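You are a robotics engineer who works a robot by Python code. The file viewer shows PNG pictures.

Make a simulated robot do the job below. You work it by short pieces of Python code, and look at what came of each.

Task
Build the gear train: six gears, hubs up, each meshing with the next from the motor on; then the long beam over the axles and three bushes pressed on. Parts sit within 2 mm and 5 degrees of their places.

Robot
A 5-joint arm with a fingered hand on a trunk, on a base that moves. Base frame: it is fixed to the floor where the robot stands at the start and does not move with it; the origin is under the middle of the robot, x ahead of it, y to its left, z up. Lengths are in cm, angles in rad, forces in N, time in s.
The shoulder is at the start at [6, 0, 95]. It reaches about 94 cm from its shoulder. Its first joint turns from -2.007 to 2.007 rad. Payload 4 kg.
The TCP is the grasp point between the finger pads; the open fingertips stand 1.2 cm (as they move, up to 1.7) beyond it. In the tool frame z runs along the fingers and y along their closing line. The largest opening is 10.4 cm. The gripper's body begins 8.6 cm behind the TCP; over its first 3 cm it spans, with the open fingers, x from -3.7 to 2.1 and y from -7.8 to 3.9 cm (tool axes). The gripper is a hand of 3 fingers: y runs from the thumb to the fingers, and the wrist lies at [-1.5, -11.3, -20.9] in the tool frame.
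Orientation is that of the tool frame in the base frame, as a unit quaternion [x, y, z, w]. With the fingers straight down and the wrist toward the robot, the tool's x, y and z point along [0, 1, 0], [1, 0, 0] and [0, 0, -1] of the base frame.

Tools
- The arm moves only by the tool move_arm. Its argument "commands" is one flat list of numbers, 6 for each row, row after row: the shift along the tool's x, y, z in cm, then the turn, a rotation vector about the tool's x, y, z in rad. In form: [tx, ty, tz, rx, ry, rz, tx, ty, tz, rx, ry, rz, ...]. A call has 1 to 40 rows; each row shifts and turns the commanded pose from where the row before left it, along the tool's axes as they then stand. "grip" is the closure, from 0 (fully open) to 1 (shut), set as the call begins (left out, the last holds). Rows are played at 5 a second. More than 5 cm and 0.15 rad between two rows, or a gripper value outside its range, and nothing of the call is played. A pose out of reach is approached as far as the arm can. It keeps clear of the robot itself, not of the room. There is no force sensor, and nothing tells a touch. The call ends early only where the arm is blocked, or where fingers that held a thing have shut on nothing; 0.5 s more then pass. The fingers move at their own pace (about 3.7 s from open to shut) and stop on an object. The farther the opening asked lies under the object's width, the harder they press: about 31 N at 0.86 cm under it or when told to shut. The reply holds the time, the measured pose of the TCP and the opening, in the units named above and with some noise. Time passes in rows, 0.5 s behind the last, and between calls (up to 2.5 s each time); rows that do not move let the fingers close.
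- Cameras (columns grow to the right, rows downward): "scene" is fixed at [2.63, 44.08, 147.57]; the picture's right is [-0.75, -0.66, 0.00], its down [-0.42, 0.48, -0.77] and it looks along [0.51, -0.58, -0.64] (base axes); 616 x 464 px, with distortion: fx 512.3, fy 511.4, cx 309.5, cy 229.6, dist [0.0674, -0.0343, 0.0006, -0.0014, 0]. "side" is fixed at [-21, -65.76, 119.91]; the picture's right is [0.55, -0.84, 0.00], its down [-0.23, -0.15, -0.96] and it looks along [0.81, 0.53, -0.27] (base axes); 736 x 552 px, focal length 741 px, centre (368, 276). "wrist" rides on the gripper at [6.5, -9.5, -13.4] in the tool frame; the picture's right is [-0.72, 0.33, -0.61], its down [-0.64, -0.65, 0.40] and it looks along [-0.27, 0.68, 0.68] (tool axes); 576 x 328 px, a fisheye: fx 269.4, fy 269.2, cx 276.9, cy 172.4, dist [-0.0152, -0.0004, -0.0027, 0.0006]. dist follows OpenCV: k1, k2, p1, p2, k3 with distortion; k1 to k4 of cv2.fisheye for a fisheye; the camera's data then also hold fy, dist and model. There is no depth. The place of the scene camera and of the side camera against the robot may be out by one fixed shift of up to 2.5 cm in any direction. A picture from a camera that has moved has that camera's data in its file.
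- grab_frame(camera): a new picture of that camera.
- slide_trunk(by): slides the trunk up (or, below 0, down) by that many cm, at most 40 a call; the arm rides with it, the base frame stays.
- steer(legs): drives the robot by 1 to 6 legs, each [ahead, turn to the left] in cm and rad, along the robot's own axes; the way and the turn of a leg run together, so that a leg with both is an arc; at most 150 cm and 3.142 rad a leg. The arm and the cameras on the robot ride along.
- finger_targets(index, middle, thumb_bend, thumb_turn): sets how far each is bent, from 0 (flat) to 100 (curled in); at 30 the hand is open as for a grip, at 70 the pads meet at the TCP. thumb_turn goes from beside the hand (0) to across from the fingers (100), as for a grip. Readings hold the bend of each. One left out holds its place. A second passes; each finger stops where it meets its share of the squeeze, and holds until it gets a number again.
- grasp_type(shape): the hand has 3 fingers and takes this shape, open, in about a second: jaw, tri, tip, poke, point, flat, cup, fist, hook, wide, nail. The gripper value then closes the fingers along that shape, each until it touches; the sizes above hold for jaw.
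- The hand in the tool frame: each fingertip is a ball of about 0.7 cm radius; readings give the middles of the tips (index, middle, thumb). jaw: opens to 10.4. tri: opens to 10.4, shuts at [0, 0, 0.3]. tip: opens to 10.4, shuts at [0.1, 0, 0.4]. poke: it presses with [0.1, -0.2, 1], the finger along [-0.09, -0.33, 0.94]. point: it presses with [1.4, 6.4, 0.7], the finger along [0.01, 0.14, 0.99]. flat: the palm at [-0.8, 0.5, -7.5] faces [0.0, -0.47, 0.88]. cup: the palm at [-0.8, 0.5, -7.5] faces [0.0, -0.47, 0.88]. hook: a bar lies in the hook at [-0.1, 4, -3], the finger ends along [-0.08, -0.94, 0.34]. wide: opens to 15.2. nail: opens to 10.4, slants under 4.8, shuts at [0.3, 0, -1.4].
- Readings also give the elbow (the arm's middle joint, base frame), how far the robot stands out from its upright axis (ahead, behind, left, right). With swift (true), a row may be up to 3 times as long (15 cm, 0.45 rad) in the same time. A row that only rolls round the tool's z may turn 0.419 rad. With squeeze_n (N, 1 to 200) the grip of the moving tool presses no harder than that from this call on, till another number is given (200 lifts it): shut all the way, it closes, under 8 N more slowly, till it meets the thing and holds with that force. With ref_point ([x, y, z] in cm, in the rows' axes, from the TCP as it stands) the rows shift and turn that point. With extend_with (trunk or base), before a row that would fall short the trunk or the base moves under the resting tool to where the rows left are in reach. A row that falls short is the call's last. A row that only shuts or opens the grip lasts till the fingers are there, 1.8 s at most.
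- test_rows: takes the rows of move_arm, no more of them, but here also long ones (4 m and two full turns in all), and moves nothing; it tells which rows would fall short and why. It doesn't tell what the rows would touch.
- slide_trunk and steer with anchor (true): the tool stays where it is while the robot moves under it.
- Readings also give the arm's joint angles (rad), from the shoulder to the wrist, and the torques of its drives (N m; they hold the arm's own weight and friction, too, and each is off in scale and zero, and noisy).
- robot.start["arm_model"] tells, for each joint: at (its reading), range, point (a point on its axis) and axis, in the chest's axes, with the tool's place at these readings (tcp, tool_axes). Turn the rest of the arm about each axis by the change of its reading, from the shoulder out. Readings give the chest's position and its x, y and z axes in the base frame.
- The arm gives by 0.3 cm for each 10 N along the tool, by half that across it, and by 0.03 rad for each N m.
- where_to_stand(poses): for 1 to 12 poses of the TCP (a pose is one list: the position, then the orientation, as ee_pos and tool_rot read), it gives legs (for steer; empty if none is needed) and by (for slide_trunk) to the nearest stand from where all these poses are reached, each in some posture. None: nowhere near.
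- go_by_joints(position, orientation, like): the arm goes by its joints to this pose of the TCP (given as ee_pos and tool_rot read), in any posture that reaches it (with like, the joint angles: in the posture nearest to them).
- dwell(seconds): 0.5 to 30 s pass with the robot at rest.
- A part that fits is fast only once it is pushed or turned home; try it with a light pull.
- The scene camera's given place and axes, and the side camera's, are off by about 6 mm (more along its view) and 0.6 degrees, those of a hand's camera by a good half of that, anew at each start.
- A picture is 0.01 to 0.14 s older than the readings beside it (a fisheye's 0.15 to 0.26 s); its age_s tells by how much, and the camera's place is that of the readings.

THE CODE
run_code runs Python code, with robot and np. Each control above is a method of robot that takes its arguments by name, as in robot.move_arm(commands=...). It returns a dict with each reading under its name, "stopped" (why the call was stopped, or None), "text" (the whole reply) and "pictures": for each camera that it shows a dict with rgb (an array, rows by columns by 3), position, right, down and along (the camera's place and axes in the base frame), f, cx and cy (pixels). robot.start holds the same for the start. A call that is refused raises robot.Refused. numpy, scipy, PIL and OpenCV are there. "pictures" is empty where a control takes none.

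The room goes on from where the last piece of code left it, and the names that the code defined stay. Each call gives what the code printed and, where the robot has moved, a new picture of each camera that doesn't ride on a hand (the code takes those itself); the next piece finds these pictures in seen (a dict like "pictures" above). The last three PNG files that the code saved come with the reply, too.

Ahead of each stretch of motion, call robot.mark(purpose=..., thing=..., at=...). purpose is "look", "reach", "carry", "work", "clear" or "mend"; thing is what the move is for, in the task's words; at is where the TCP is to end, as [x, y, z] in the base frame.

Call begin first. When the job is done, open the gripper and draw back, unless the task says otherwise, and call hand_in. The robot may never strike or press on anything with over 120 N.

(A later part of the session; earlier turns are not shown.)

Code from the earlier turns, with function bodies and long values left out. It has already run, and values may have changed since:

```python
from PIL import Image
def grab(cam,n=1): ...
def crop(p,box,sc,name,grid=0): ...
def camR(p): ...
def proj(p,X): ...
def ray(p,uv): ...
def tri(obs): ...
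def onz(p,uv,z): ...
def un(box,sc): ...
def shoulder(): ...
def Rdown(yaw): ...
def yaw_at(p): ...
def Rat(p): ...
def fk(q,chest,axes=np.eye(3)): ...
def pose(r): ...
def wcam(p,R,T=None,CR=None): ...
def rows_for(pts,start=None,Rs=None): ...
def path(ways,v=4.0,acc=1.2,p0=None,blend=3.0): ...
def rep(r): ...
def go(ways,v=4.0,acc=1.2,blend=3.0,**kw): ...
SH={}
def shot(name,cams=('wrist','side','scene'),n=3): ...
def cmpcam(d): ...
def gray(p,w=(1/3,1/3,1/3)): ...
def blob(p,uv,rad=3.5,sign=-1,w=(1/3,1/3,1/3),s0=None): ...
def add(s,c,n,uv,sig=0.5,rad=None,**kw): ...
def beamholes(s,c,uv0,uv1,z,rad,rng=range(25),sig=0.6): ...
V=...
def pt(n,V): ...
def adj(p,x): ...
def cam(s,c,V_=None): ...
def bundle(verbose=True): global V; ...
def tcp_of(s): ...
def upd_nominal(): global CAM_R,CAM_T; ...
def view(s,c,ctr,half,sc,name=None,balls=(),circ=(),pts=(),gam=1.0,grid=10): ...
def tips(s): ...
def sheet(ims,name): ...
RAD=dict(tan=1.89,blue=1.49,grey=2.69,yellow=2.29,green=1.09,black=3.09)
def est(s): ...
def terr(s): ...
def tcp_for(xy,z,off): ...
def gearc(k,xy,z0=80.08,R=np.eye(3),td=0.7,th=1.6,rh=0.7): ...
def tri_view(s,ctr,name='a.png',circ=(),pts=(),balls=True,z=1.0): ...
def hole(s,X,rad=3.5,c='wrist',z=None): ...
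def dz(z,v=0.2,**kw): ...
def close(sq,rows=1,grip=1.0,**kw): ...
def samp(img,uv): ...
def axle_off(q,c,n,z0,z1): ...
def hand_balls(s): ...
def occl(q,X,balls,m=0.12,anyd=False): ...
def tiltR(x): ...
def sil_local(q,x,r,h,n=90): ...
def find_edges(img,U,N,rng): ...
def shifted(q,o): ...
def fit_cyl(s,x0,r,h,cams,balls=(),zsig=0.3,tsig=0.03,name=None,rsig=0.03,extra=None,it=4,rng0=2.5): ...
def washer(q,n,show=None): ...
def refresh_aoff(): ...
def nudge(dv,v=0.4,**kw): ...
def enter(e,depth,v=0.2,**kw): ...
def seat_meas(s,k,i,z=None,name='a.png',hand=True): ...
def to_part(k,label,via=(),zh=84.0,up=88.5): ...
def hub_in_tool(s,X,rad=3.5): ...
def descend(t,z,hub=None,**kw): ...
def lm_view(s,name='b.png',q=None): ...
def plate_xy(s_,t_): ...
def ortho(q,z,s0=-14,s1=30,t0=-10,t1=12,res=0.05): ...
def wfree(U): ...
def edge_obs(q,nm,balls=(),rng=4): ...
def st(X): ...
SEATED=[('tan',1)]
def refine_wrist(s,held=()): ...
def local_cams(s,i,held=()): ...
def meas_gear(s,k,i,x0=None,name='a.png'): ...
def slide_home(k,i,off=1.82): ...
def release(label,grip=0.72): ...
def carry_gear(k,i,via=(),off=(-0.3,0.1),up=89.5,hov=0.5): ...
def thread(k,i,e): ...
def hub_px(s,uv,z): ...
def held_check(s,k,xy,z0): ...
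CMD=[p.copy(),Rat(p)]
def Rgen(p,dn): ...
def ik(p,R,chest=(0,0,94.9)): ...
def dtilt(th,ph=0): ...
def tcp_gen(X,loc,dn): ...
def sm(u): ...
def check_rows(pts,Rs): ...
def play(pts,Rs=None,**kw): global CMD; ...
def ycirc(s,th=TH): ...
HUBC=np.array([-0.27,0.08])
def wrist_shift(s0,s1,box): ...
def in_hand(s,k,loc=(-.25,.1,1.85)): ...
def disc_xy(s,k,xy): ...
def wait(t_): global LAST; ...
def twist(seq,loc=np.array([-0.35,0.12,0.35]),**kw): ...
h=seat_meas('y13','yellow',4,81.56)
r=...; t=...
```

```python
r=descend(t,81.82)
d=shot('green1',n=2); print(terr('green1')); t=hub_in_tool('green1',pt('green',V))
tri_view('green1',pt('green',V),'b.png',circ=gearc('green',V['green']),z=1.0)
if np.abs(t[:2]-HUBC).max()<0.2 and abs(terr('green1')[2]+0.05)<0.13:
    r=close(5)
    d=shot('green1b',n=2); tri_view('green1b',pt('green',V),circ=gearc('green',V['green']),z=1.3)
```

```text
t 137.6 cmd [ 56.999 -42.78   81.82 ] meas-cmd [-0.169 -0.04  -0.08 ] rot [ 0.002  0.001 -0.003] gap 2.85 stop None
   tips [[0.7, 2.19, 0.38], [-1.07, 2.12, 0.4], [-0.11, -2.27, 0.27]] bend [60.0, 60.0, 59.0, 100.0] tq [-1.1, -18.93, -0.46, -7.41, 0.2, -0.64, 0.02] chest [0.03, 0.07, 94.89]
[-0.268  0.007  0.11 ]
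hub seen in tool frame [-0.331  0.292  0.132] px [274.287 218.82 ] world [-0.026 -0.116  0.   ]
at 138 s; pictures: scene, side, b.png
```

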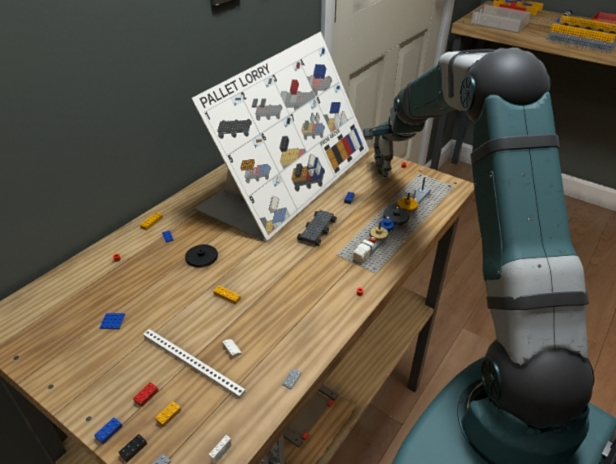

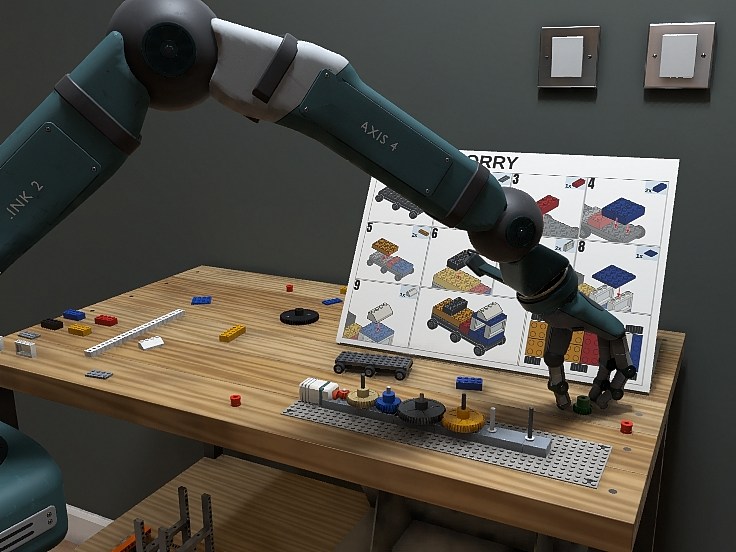

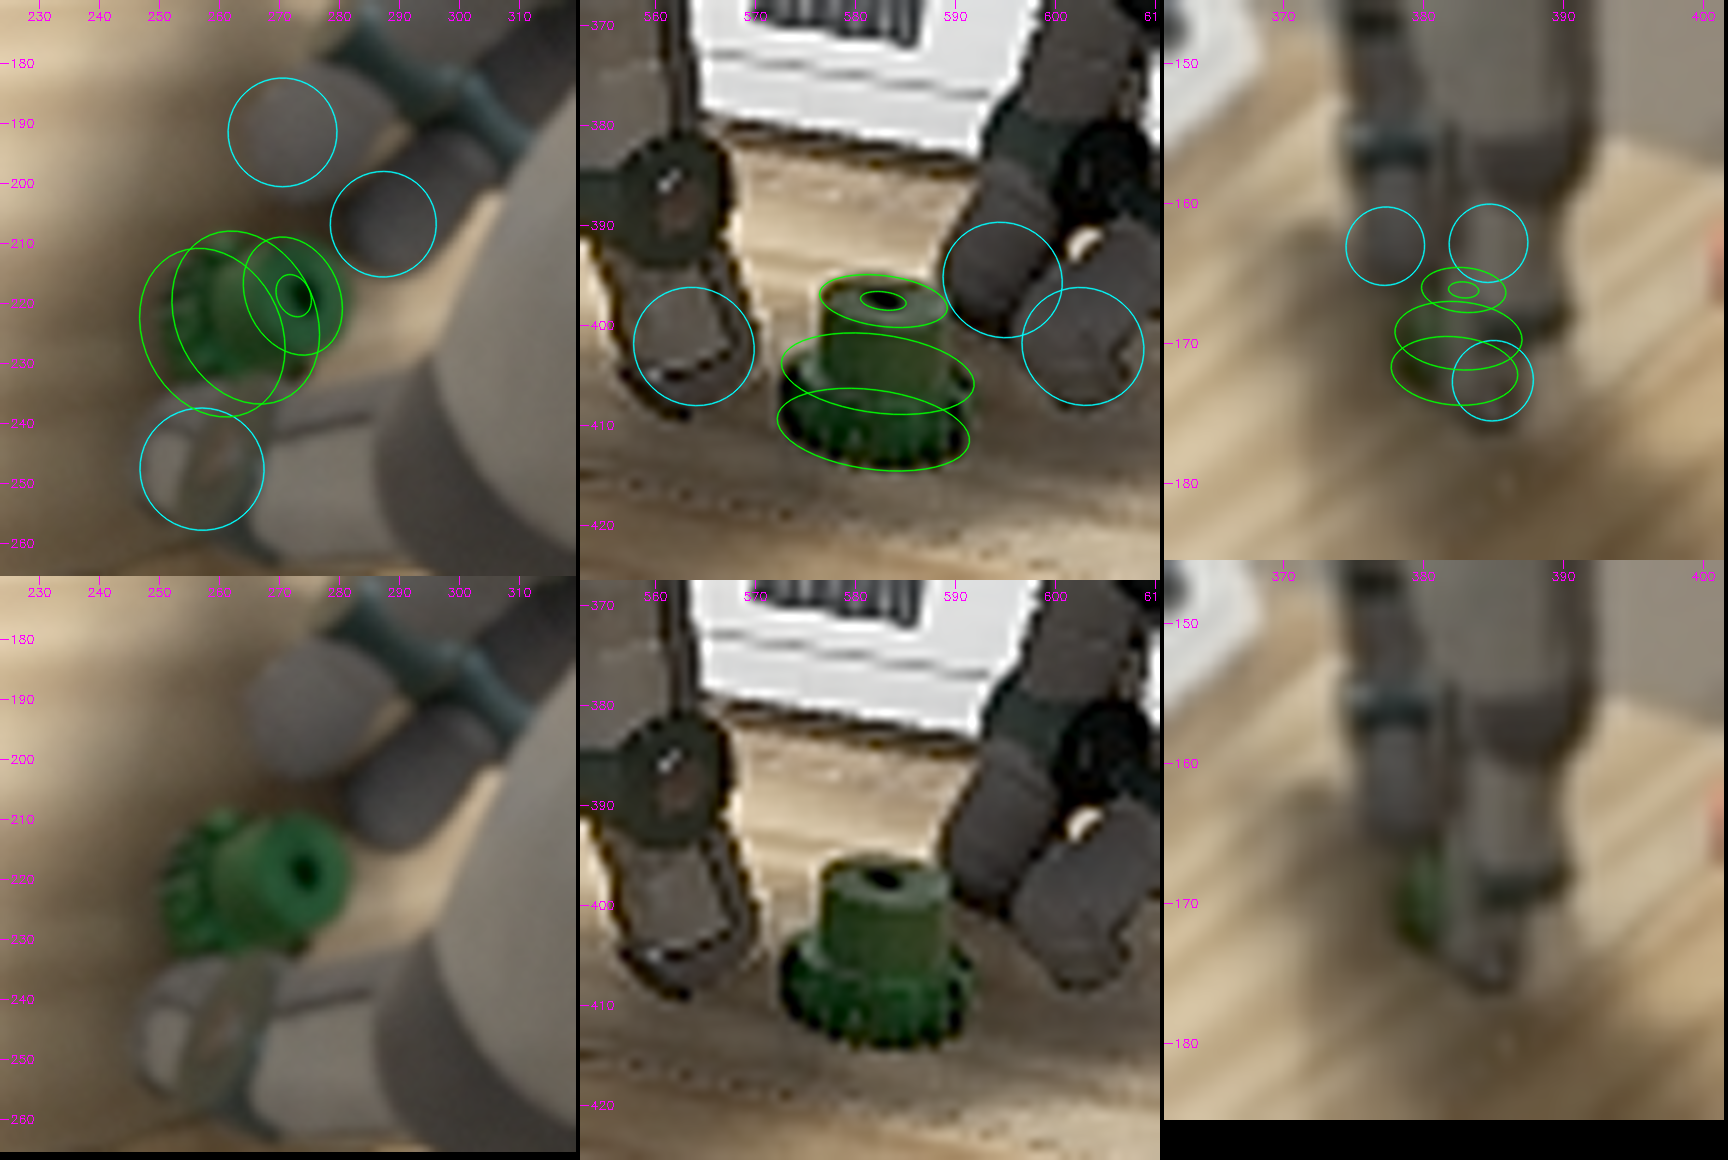

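```python
q=CMD[0]+CMD[1]@[0,0.05,-0.06]
r=play([q]*7,grip=1.0,squeeze_n=5)
d=shot('green1b',n=2); print(terr('green1b')); tri_view('green1b',pt('green',V),circ=gearc('green',V['green']),z=1.3)
```

```text
t 140.4 cmd [ 57.037 -42.813  81.88 ] meas-cmd [-0.157 -0.227  0.09 ] rot [ 0.002  0.001 -0.003] gap 0.66 stop None
   tips [[0.62, 1.15, 0.37], [-1.14, 1.0, 0.37], [0.01, -1.05, 0.28]] bend [68.0, 68.0, 67.0, 100.0] tq [-0.99, -18.29, -0.63, -7.02, 0.2, -0.46, 0.02] chest [0.02, 0.08, 94.89]
[-0.315  0.053  0.01 ]
at 140 s; pictures: scene, side, a.png
```

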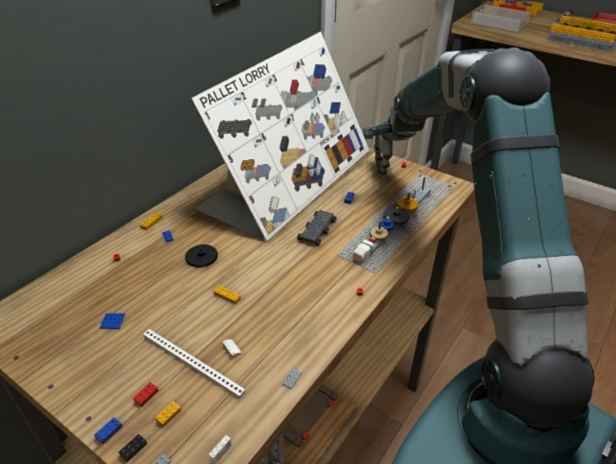

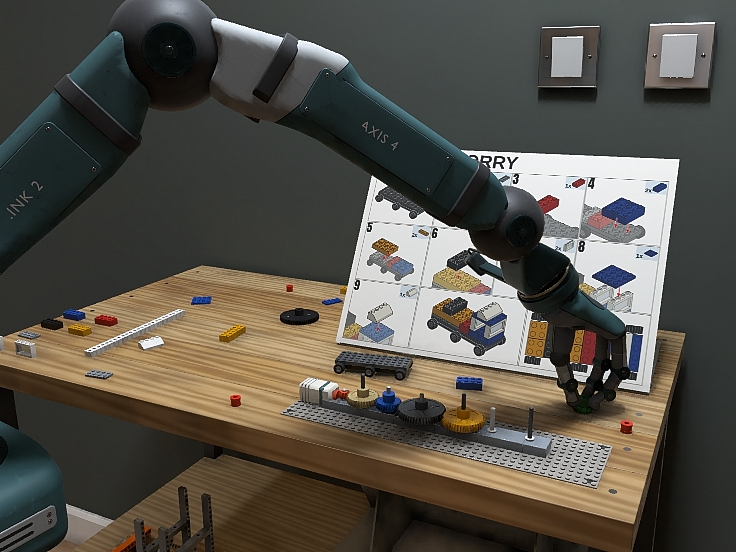

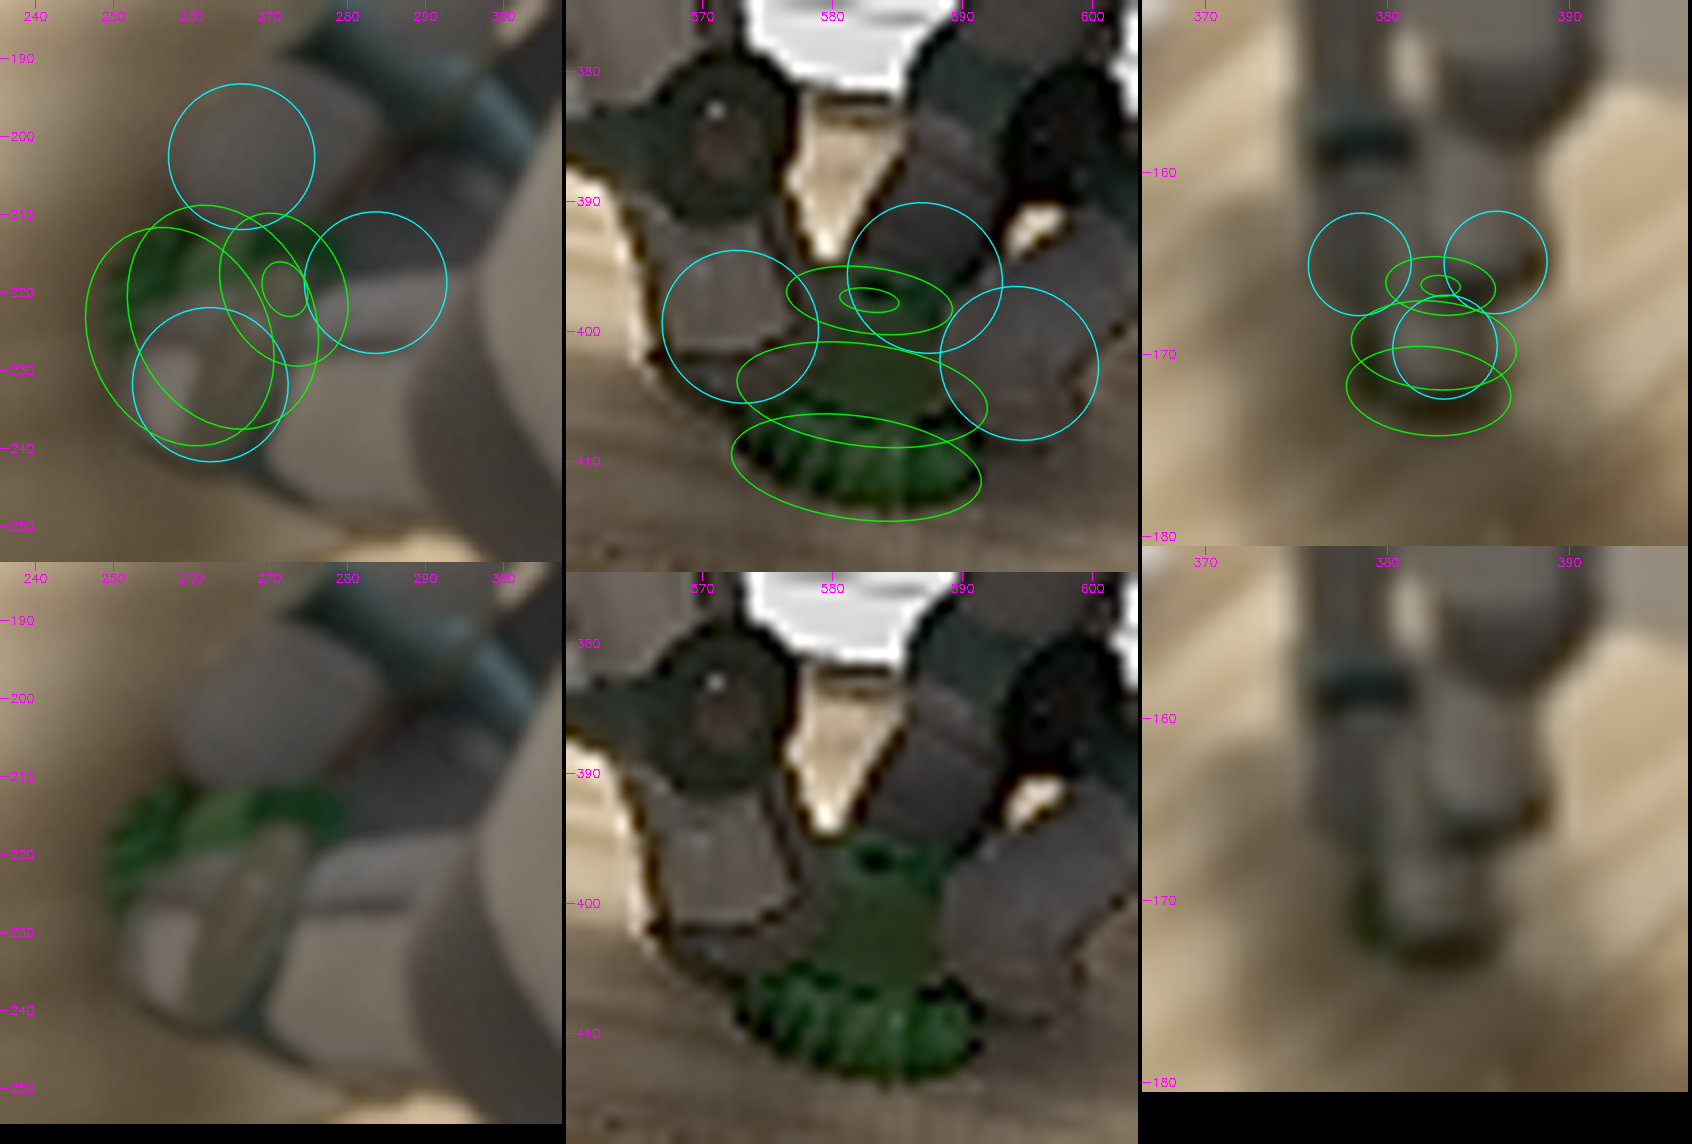

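```python
A=pt('a5t',V); g=tcp_for(A,A[2]+1.82+0.6,np.array([-0.42,0.2]))
robot.mark(purpose='carry',thing='green gear',at=[g[0],g[1],83.3])
p0=CMD[0].copy(); pts=[p0+[0,0,.1],p0+[0,0,.3]]
pts+=path([p0+[0,0,3],[50,-39.5,87.8],np.r_[g[:2],88.2],g+[0,0,.1]],2.2,0.6,blend=1.5,p0=pts[-1])
r=play(pts+[g,g],squeeze_n=6)
d=shot('green2',n=5); e=meas_gear('green2','green',5)
Image.fromarray(wrist_shift('green1b','green2',(235,185,305,255))).save('b.png')
for s in('green1','green1b','green2'): in_hand(s,'green',(-.27,.15,1.8))
```

```text
t 143.7 cmd [ 44.768 -37.046  86.34 ] meas-cmd [-0.088 -0.074 -0.11 ] rot [ 0.005  0.009 -0.001] gap 0.67 stop None
   tips [[0.54, 0.95, 0.36], [-1.19, 0.82, 0.37], [0.01, -1.05, 0.28]] bend [69.0, 68.0, 67.0, 100.0] tq [-1.03, -12.73, -0.52, -7.26, 0.19, -0.5, 0.02] chest [0.02, 0.08, 94.89]
wrist fix [-0.066 -0.136  0.03  -0.002  0.002 -0.001]
('side', 'scene') [-0.104  0.092  0.7  ] [ 0.012 -0.002  0.006 -0.011] [0.061 0.038 0.04 ]
('wrist', 'side') [-0.077 -0.047  0.696] [-0.004 -0.008  0.005 -0.006] [0.036 0.026 0.028]
('wrist', 'side', 'scene') [-0.064 -0.046  0.693] [-0.003 -0.009 -0.002 -0.005 -0.002] [0.032 0.026 0.026]
in cmd tool frame [-0.498  0.187  1.727]
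green1 in hand at fixed depth [-0.376  0.418  1.799]
green1b in hand at fixed depth [-0.315  0.322  1.8  ]
green2 in hand at fixed depth [-0.361  0.376  1.798]
at 144 s; pictures: scene, side, a.png, b.png
```

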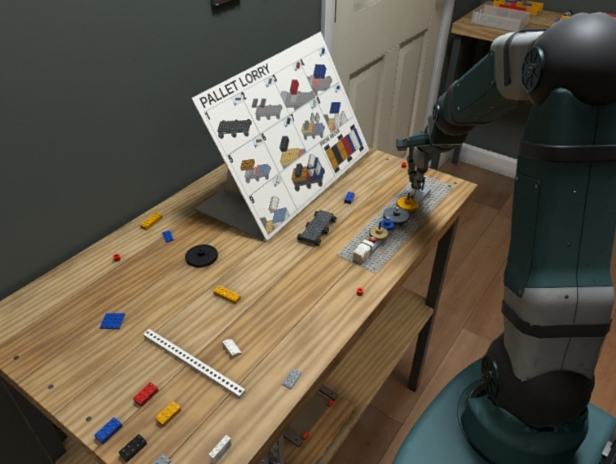

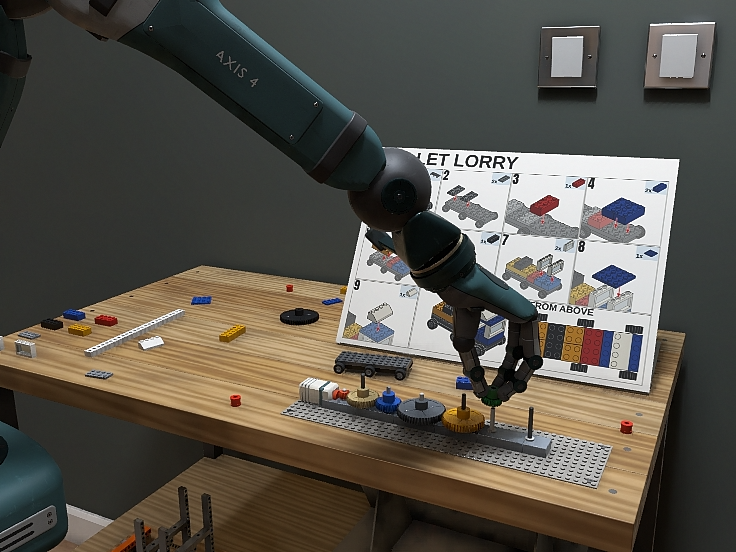

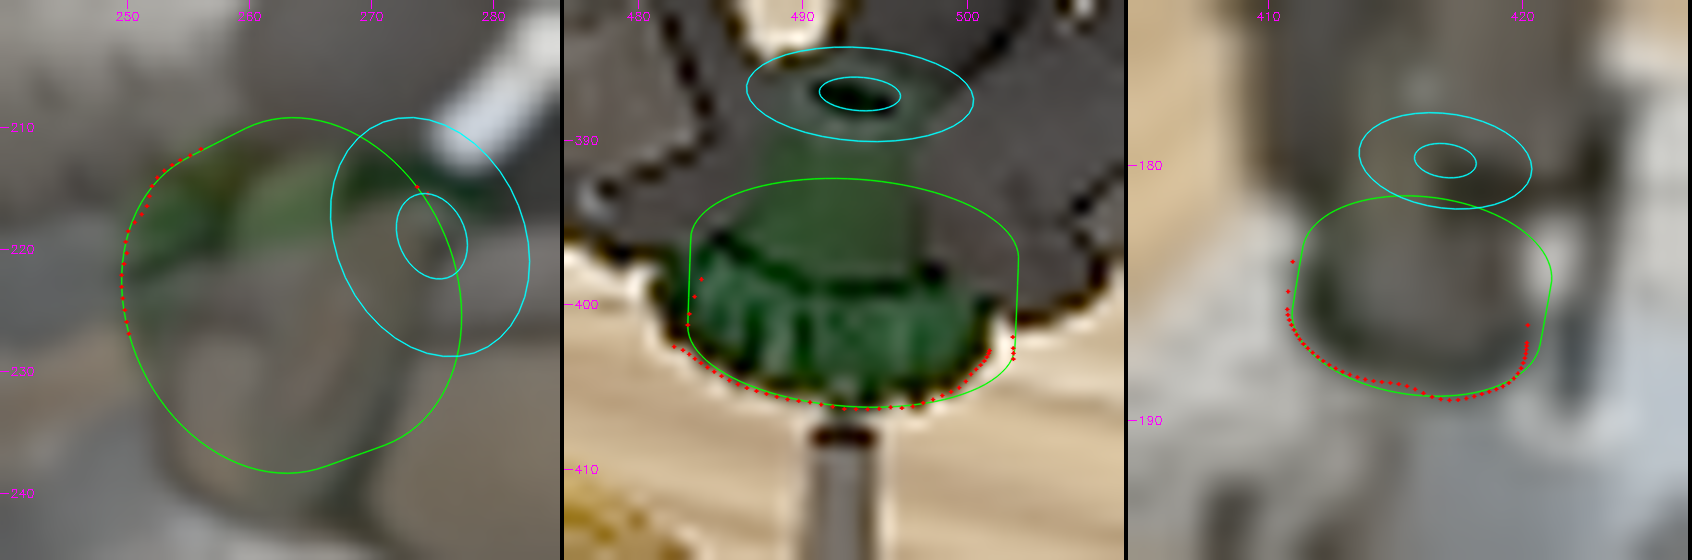

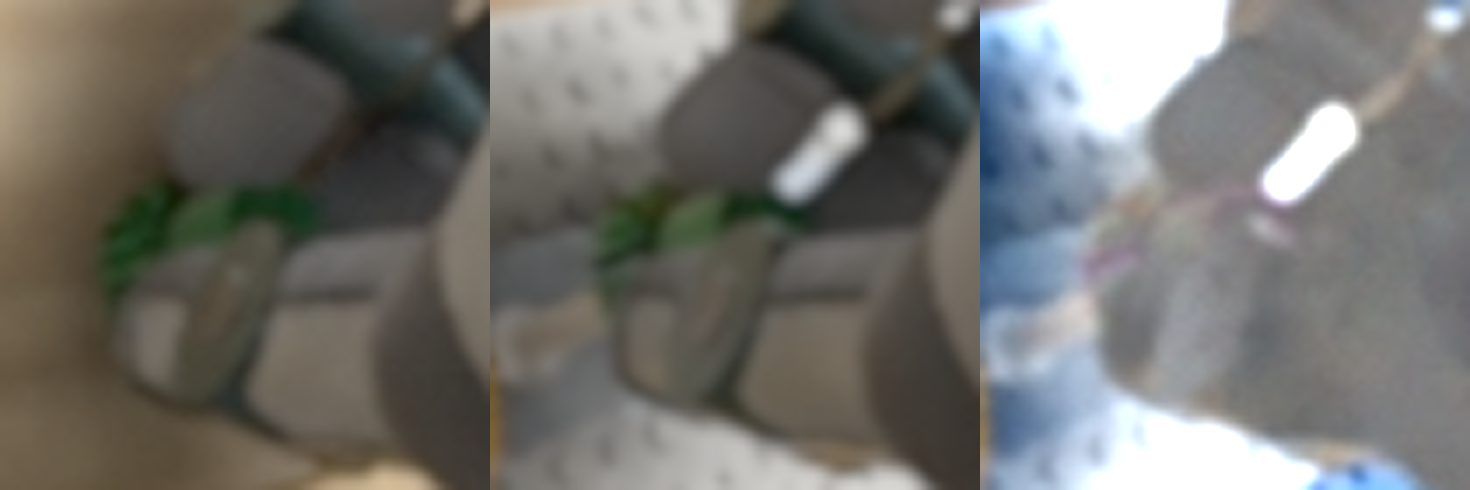

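```python
def meas_small(s,k,i,x0,uvh=None,name='a.png'):
    A=pt(f'a{i}t',V); hb=[(c,r_*0.85) for c,r_ in hand_balls(s)]; cams=local_cams(s,i,[(x0[:3]+[0,0,.3],RAD[k]+.2)]); q=cams['side']
    top=lambda x:x[:3]+tiltR(x)[:,2]*1.63
    uvh=blob(q,proj(q,top(x0))[0] if uvh is None else uvh,2.0); print('hole',uvh)
    for use in(('side','scene'),('wrist','side','scene')):
        x,sd=fit_cyl(s,x0,RAD[k]-.07,0.6,{c:cams[c] for c in use},hb,name=name,tsig=0.06,extra=lambda x:(proj(q,top(x))[0]-uvh)/0.15,rng0=1.3); print(use,x[:3]-A,x[3:],sd[:5])
    print('tilt in tool axes',CMD[1].T@np.r_[x[3:5],0],'in cmd frame',CMD[1].T@(x[:3]-CMD[0]))
    return x
x=meas_small('green2','green',5,np.r_[A+[-.12,.12,.7],0.06,0.04],(493.5,387.2))
print(proj(cam('green1b','side'),pt('green',V)),blob(SH['green1b']['side'],(583,397.5),2),blob(SH['green0']['side'],(583,397.5),2))
sheet([view('green2','side',A+[0,0,1.2],(18,18),16,gam=.55),view('green1b','side',pt('green',V)-[0,0,1.1],(18,18),16,gam=.55),view('green0','side',pt('green',V)-[0,0,1.1],(18,18),16,gam=.55)],'b.png')
```

```text
wrist fix [-0.066 -0.136  0.03  -0.002  0.002 -0.001]
hole [492.734 387.445]
('side', 'scene') [-0.107  0.158  0.692] [ 0.08   0.005  0.007 -0.014] [0.059 0.039 0.04  0.027 0.045]
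('wrist', 'side', 'scene') [-0.102  0.117  0.774] [ 0.094 -0.088 -0.007  0.01   0.003] [0.034 0.034 0.025 0.026 0.029]
tilt in tool axes [0.005 0.129 0.   ] in cmd frame [-0.41   0.045  1.646]
[[582.861 397.203]] [583.418 396.706] [582.944 397.428]
at 144 s; pictures: a.png, b.png
```

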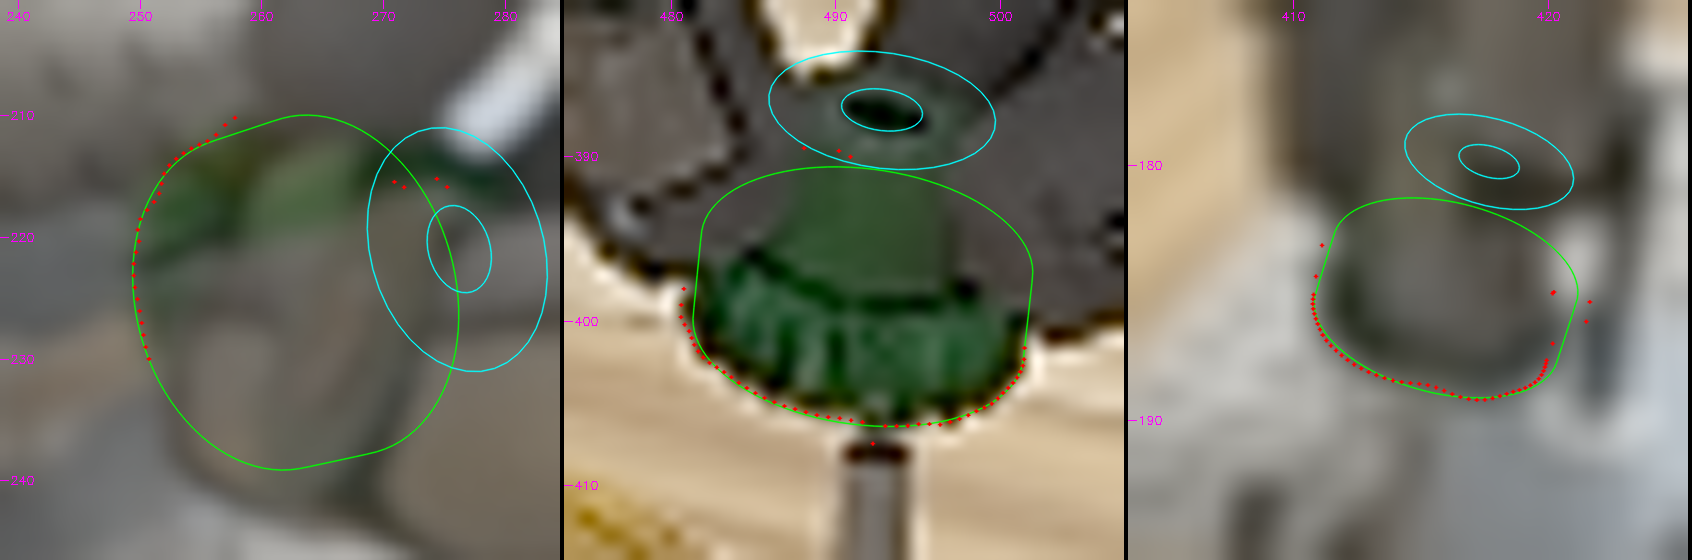

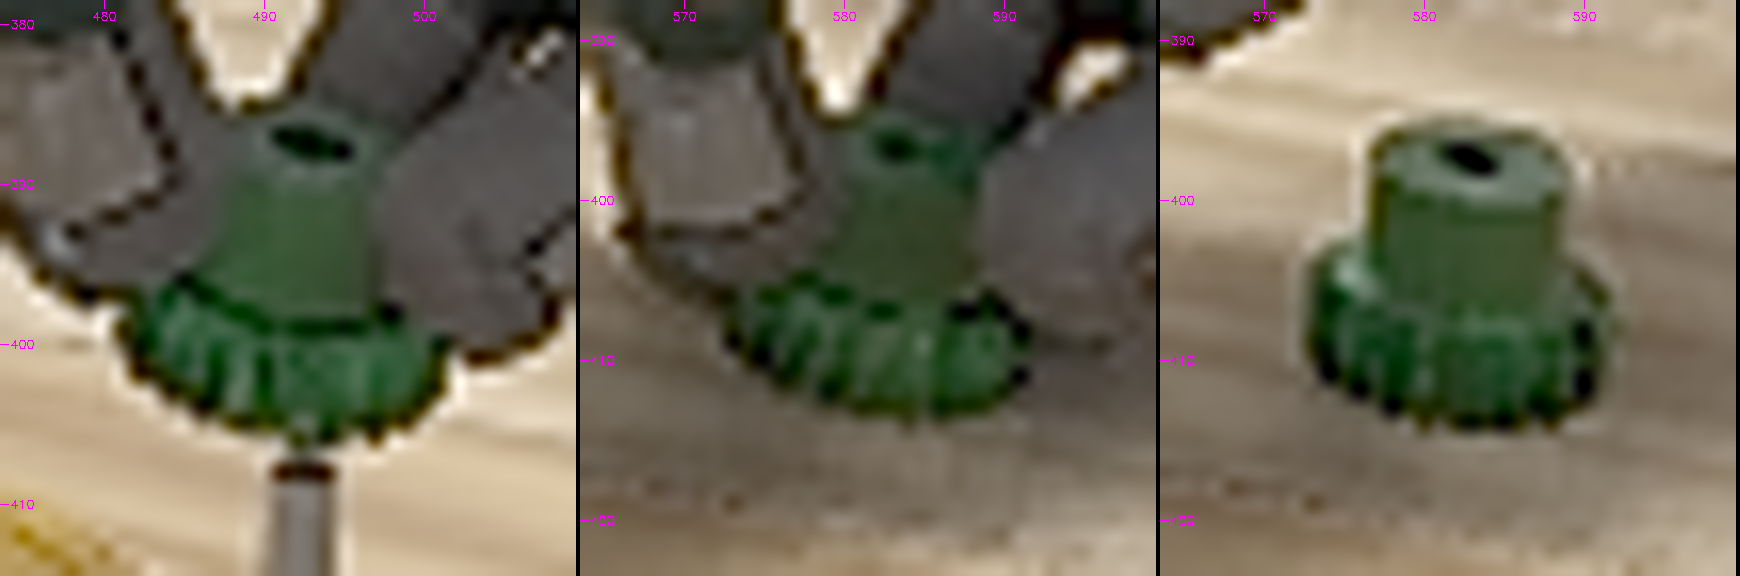

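```python
DN=np.array([0,0,1.])
def Rat(p): return Rgen(p,DN)
loc=np.array([-0.41,0.04,1.7]); C=CMD[0]+CMD[1]@loc+np.array([0.1,-0.135,-0.48])
DN=np.array([0,-0.045,1.]); g=tcp_gen(C,loc,DN); m=(CMD[0]+g)/2
r=play([m,g,g],[Rgen(m,[0,-.022,1]),Rat(g),Rat(g)])
d=shot('green3',n=5); x=meas_small('green3','green',5,np.r_[A+[0,0,.25],0.03,0.0])
```

```text
t 144.5 cmd [ 44.815 -37.127  85.857] meas-cmd [-0.245 -0.053 -0.107] rot [ 0.001  0.008 -0.   ] gap 0.67 stop None
   tips [[0.54, 0.95, 0.36], [-1.19, 0.82, 0.37], [0.01, -1.05, 0.28]] bend [69.0, 68.0, 67.0, 100.0] tq [-1.0, -13.36, -0.61, -7.15, 0.21, -0.72, 0.06] chest [0.02, 0.08, 94.89]
wrist fix [ 0.031 -0.013  0.017  0.     0.    -0.   ]
hole [494.503 385.452]
('side', 'scene') [0.082 0.004 0.882] [ 0.062 -0.03   0.005 -0.003] [0.124 0.079 0.053 0.042 0.048]
('wrist', 'side', 'scene') [0.016 0.048 0.883] [ 0.088  0.011 -0.001  0.005 -0.003] [0.047 0.032 0.027 0.027 0.03 ]
tilt in tool axes [0.07  0.054 0.002] in cmd frame [-0.351  0.04   1.056]
at 144 s; pictures: scene, side, a.png
```

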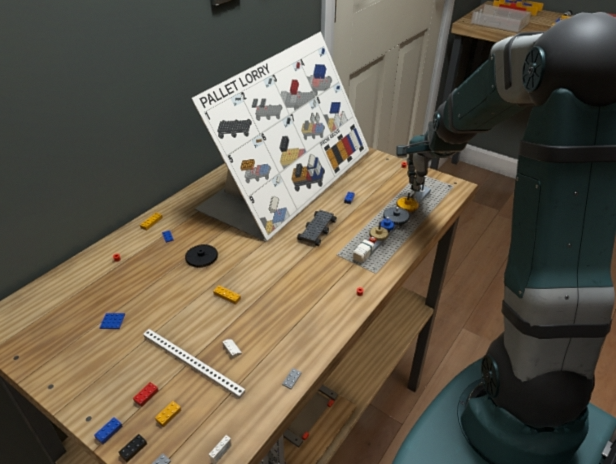

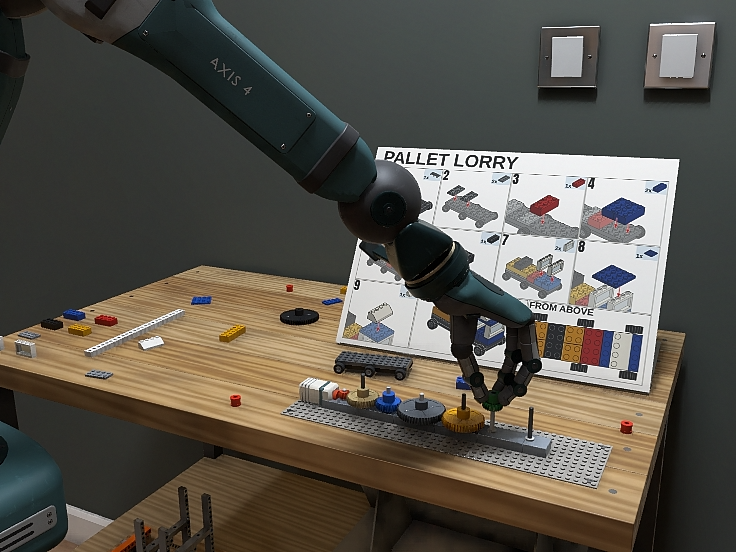

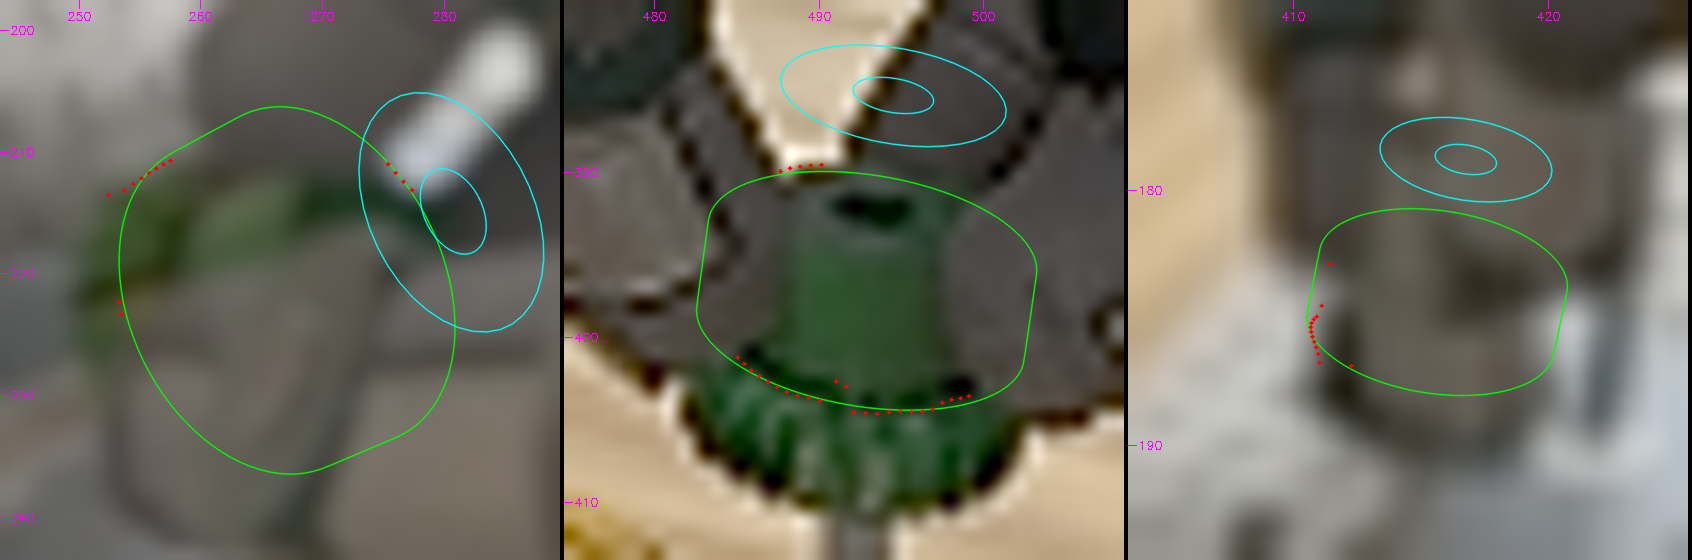

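```python
_blob=blob
def blob(p,uv,rad=3.5,sign=-1,w=(1/3,1/3,1/3),s0=None):
    b=_blob(p,uv,rad,sign,w,s0)
    if np.linalg.norm(b-uv)>1.2*rad: print('blob ran off, kept',uv); return np.array(uv,float)
    return b
x=meas_small('green3','green',5,np.r_[A+[0,0,.2],0.03,0.0],(493.1,392.2))
lm_view('green3',q=refine_wrist('green3',[(A+[0,0,.5],1.3)])[0])
```

```text
wrist fix [ 0.031 -0.013  0.017  0.     0.    -0.   ]
hole [493.775 392.442]
('side', 'scene') [-0.02   0.066  0.168] [ 0.103 -0.044  0.006 -0.011] [0.055 0.037 0.037 0.026 0.042]
('wrist', 'side', 'scene') [-0.004  0.04   0.256] [ 0.125 -0.141 -0.009  0.012  0.   ] [0.033 0.029 0.021 0.022 0.024]
tilt in tool axes [-0.01   0.188  0.008] in cmd frame [-0.371  0.003  1.682]
at 144 s; pictures: a.png, b.png
```

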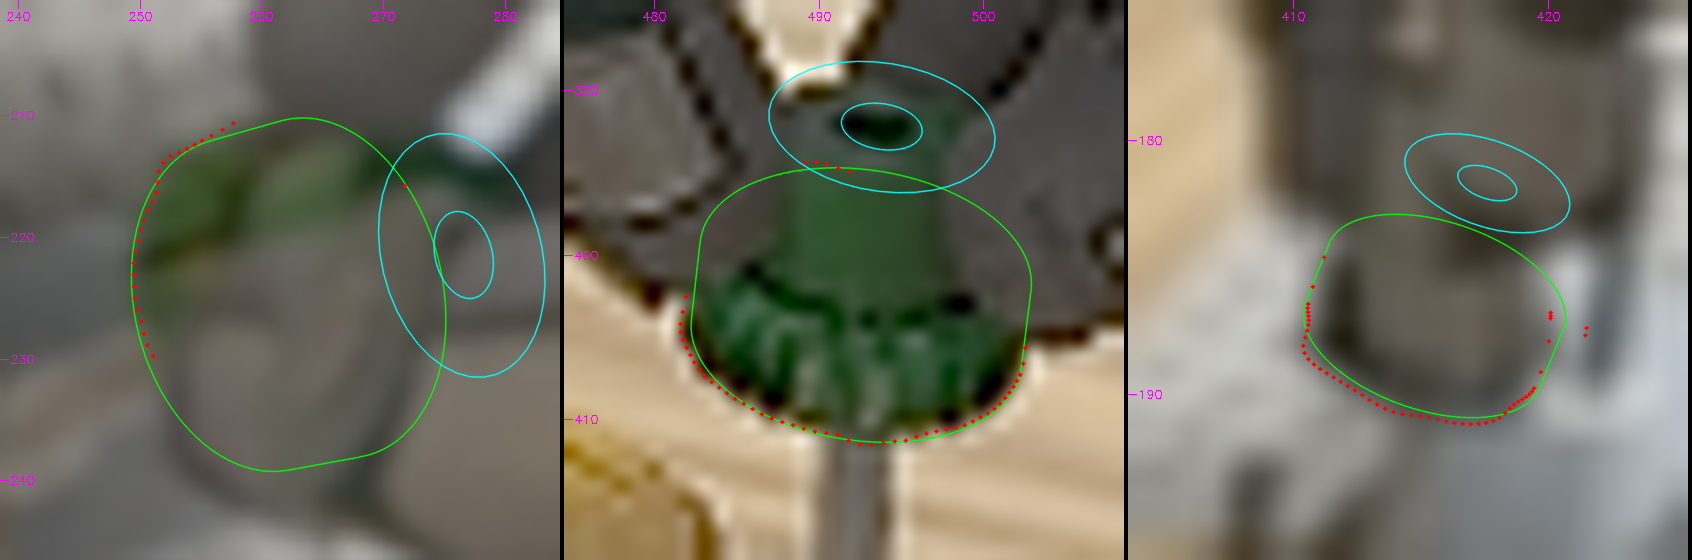

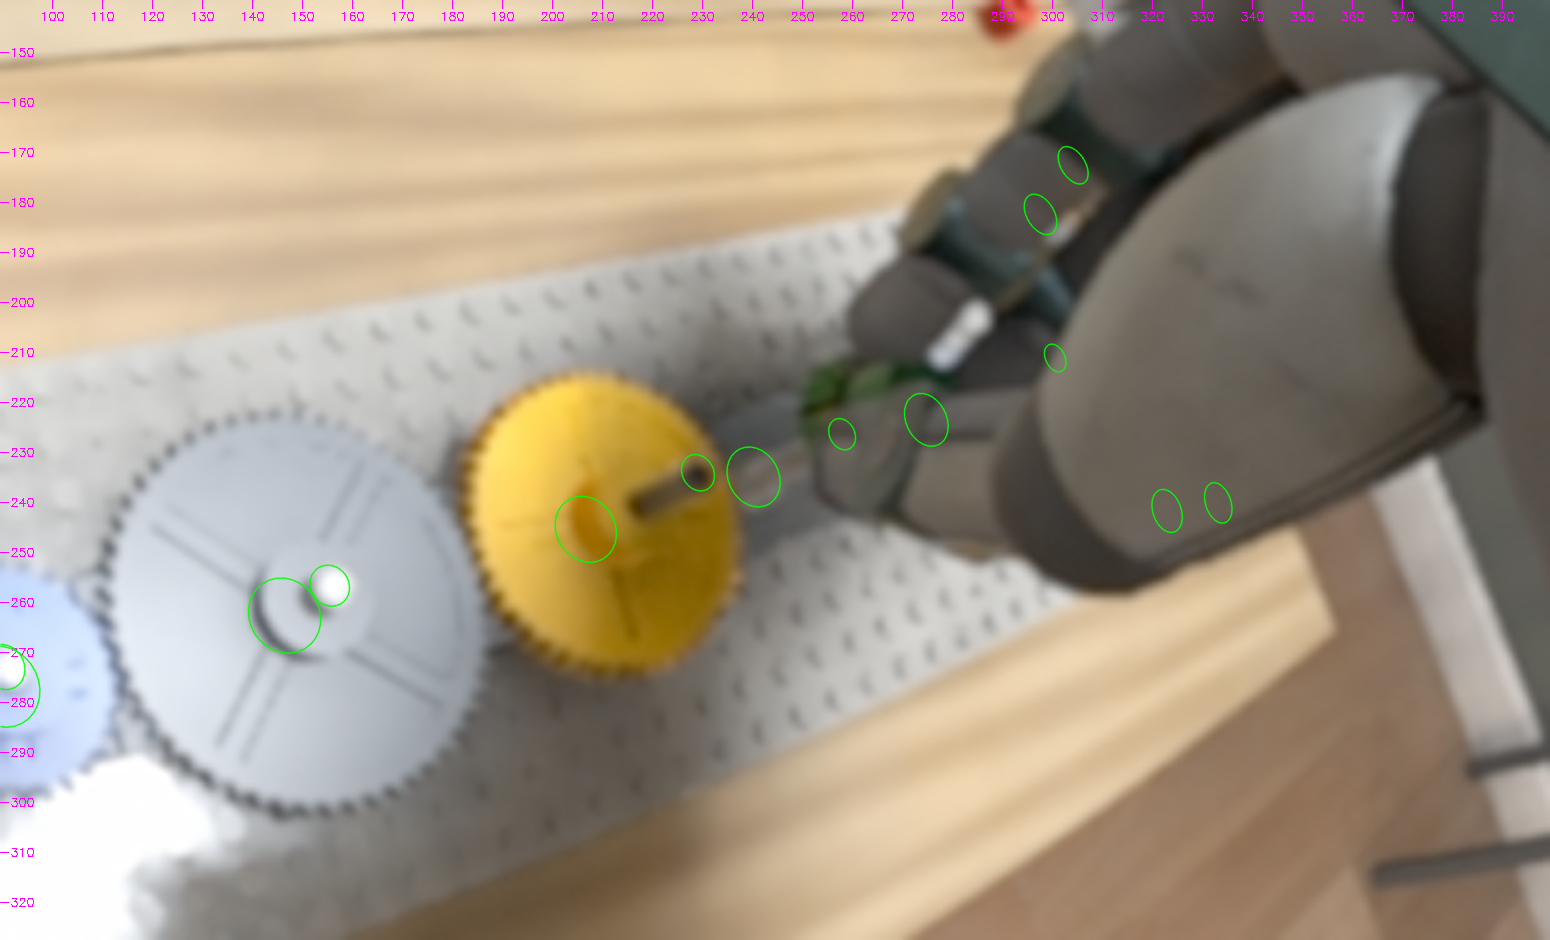

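```python
r=enter(np.array([-0.02,0.05,0.2]),0.55)
d=shot('green4',n=4); x=meas_small('green4','green',5,np.r_[A+[0,0,-.5],0.02,0.0])
```

```text
t 145.9 cmd [ 44.835 -37.177  85.107] meas-cmd [-0.225  0.087  0.013] rot [0.001 0.008 0.   ] gap 0.66 stop None
   tips [[0.54, 0.95, 0.36], [-1.14, 0.85, 0.41], [0.01, -1.05, 0.28]] bend [69.0, 68.0, 67.0, 100.0] tq [-0.99, -12.81, -0.49, -7.0, 0.2, -0.8, 0.03] chest [0.02, 0.08, 94.89]
wrist fix [-0.088  0.    -0.014  0.001  0.001 -0.001]
hole [494.071 398.447]
('side', 'scene') [ 0.036  0.004 -0.494] [ 0.098 -0.064 -0.005 -0.009] [0.054 0.034 0.037 0.023 0.038]
('wrist', 'side', 'scene') [ 0.042 -0.017 -0.436] [ 0.109 -0.124 -0.009  0.001 -0.001] [0.031 0.028 0.023 0.022 0.026]
tilt in tool axes [-0.009  0.165  0.007] in cmd frame [-0.358  0.029  1.626]
at 146 s; pictures: scene, side, a.png
```

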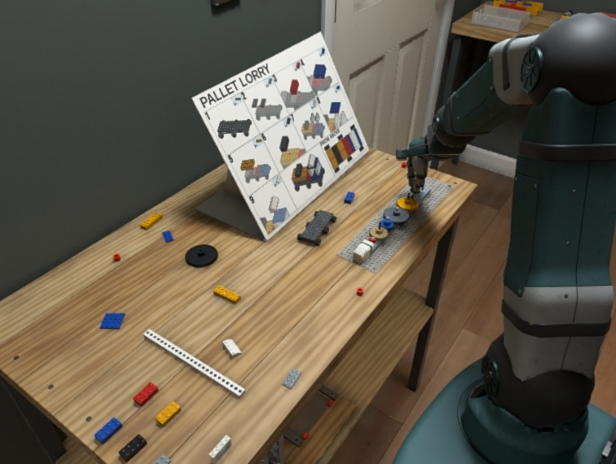

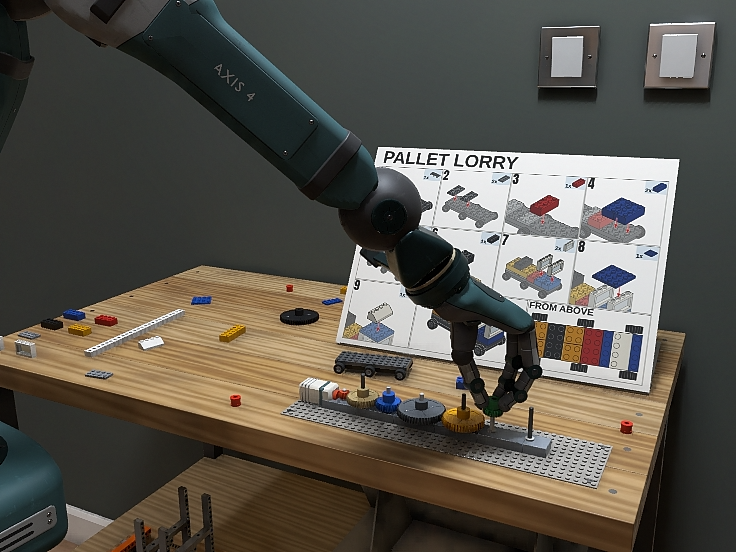

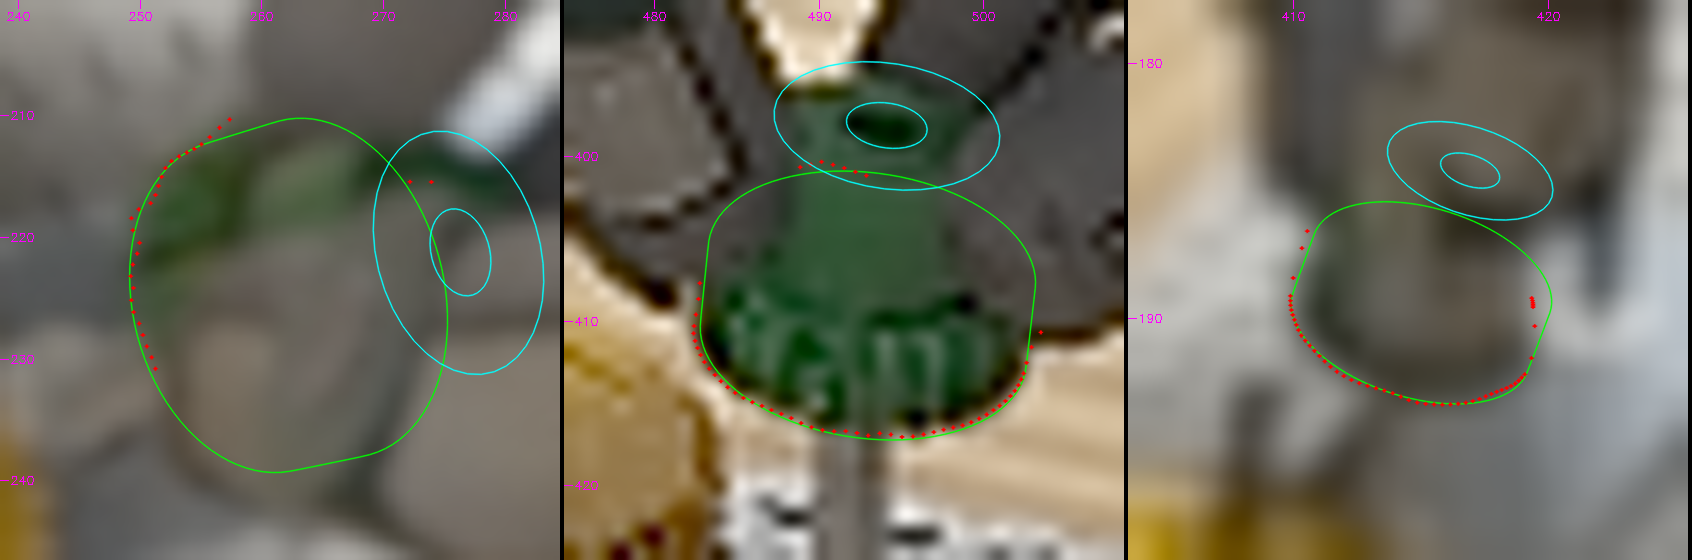

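```python
h=slide_home('green',5,1.75)
```

```text
t 148.1 cmd [ 44.835 -37.177  83.609] meas-cmd [-0.165 -0.003  0.101] rot [0.001 0.008 0.   ] gap 0.52 stop None
   tips [[0.56, 1.09, 0.37], [-1.14, 0.85, 0.41], [0.01, -1.05, 0.28]] bend [68.0, 68.0, 68.0, 100.0] tq [-0.61, -13.26, -0.54, -6.71, 0.17, -0.69, 0.02] chest [0.02, 0.09, 94.89]
above washer [-0.006  0.004  0.457] tilt [-0.002 -0.009]
t 149.2 cmd [ 44.835 -37.177  83.172] meas-cmd [-0.215 -0.133  0.258] rot [0.001 0.006 0.   ] gap 0.63 stop None
   tips [[0.62, 1.02, 0.26], [-1.14, 0.85, 0.41], [0.01, -1.05, 0.28]] bend [69.0, 69.0, 68.0, 100.0] tq [-0.75, -9.7, -0.52, -5.56, 0.19, -0.34, -0.03] chest [0.04, 0.01, 94.99]
above washer [-0.003 -0.005  0.283] tilt [ 0.006 -0.005]
at 149 s; pictures: scene, side, a.png, b.png
```

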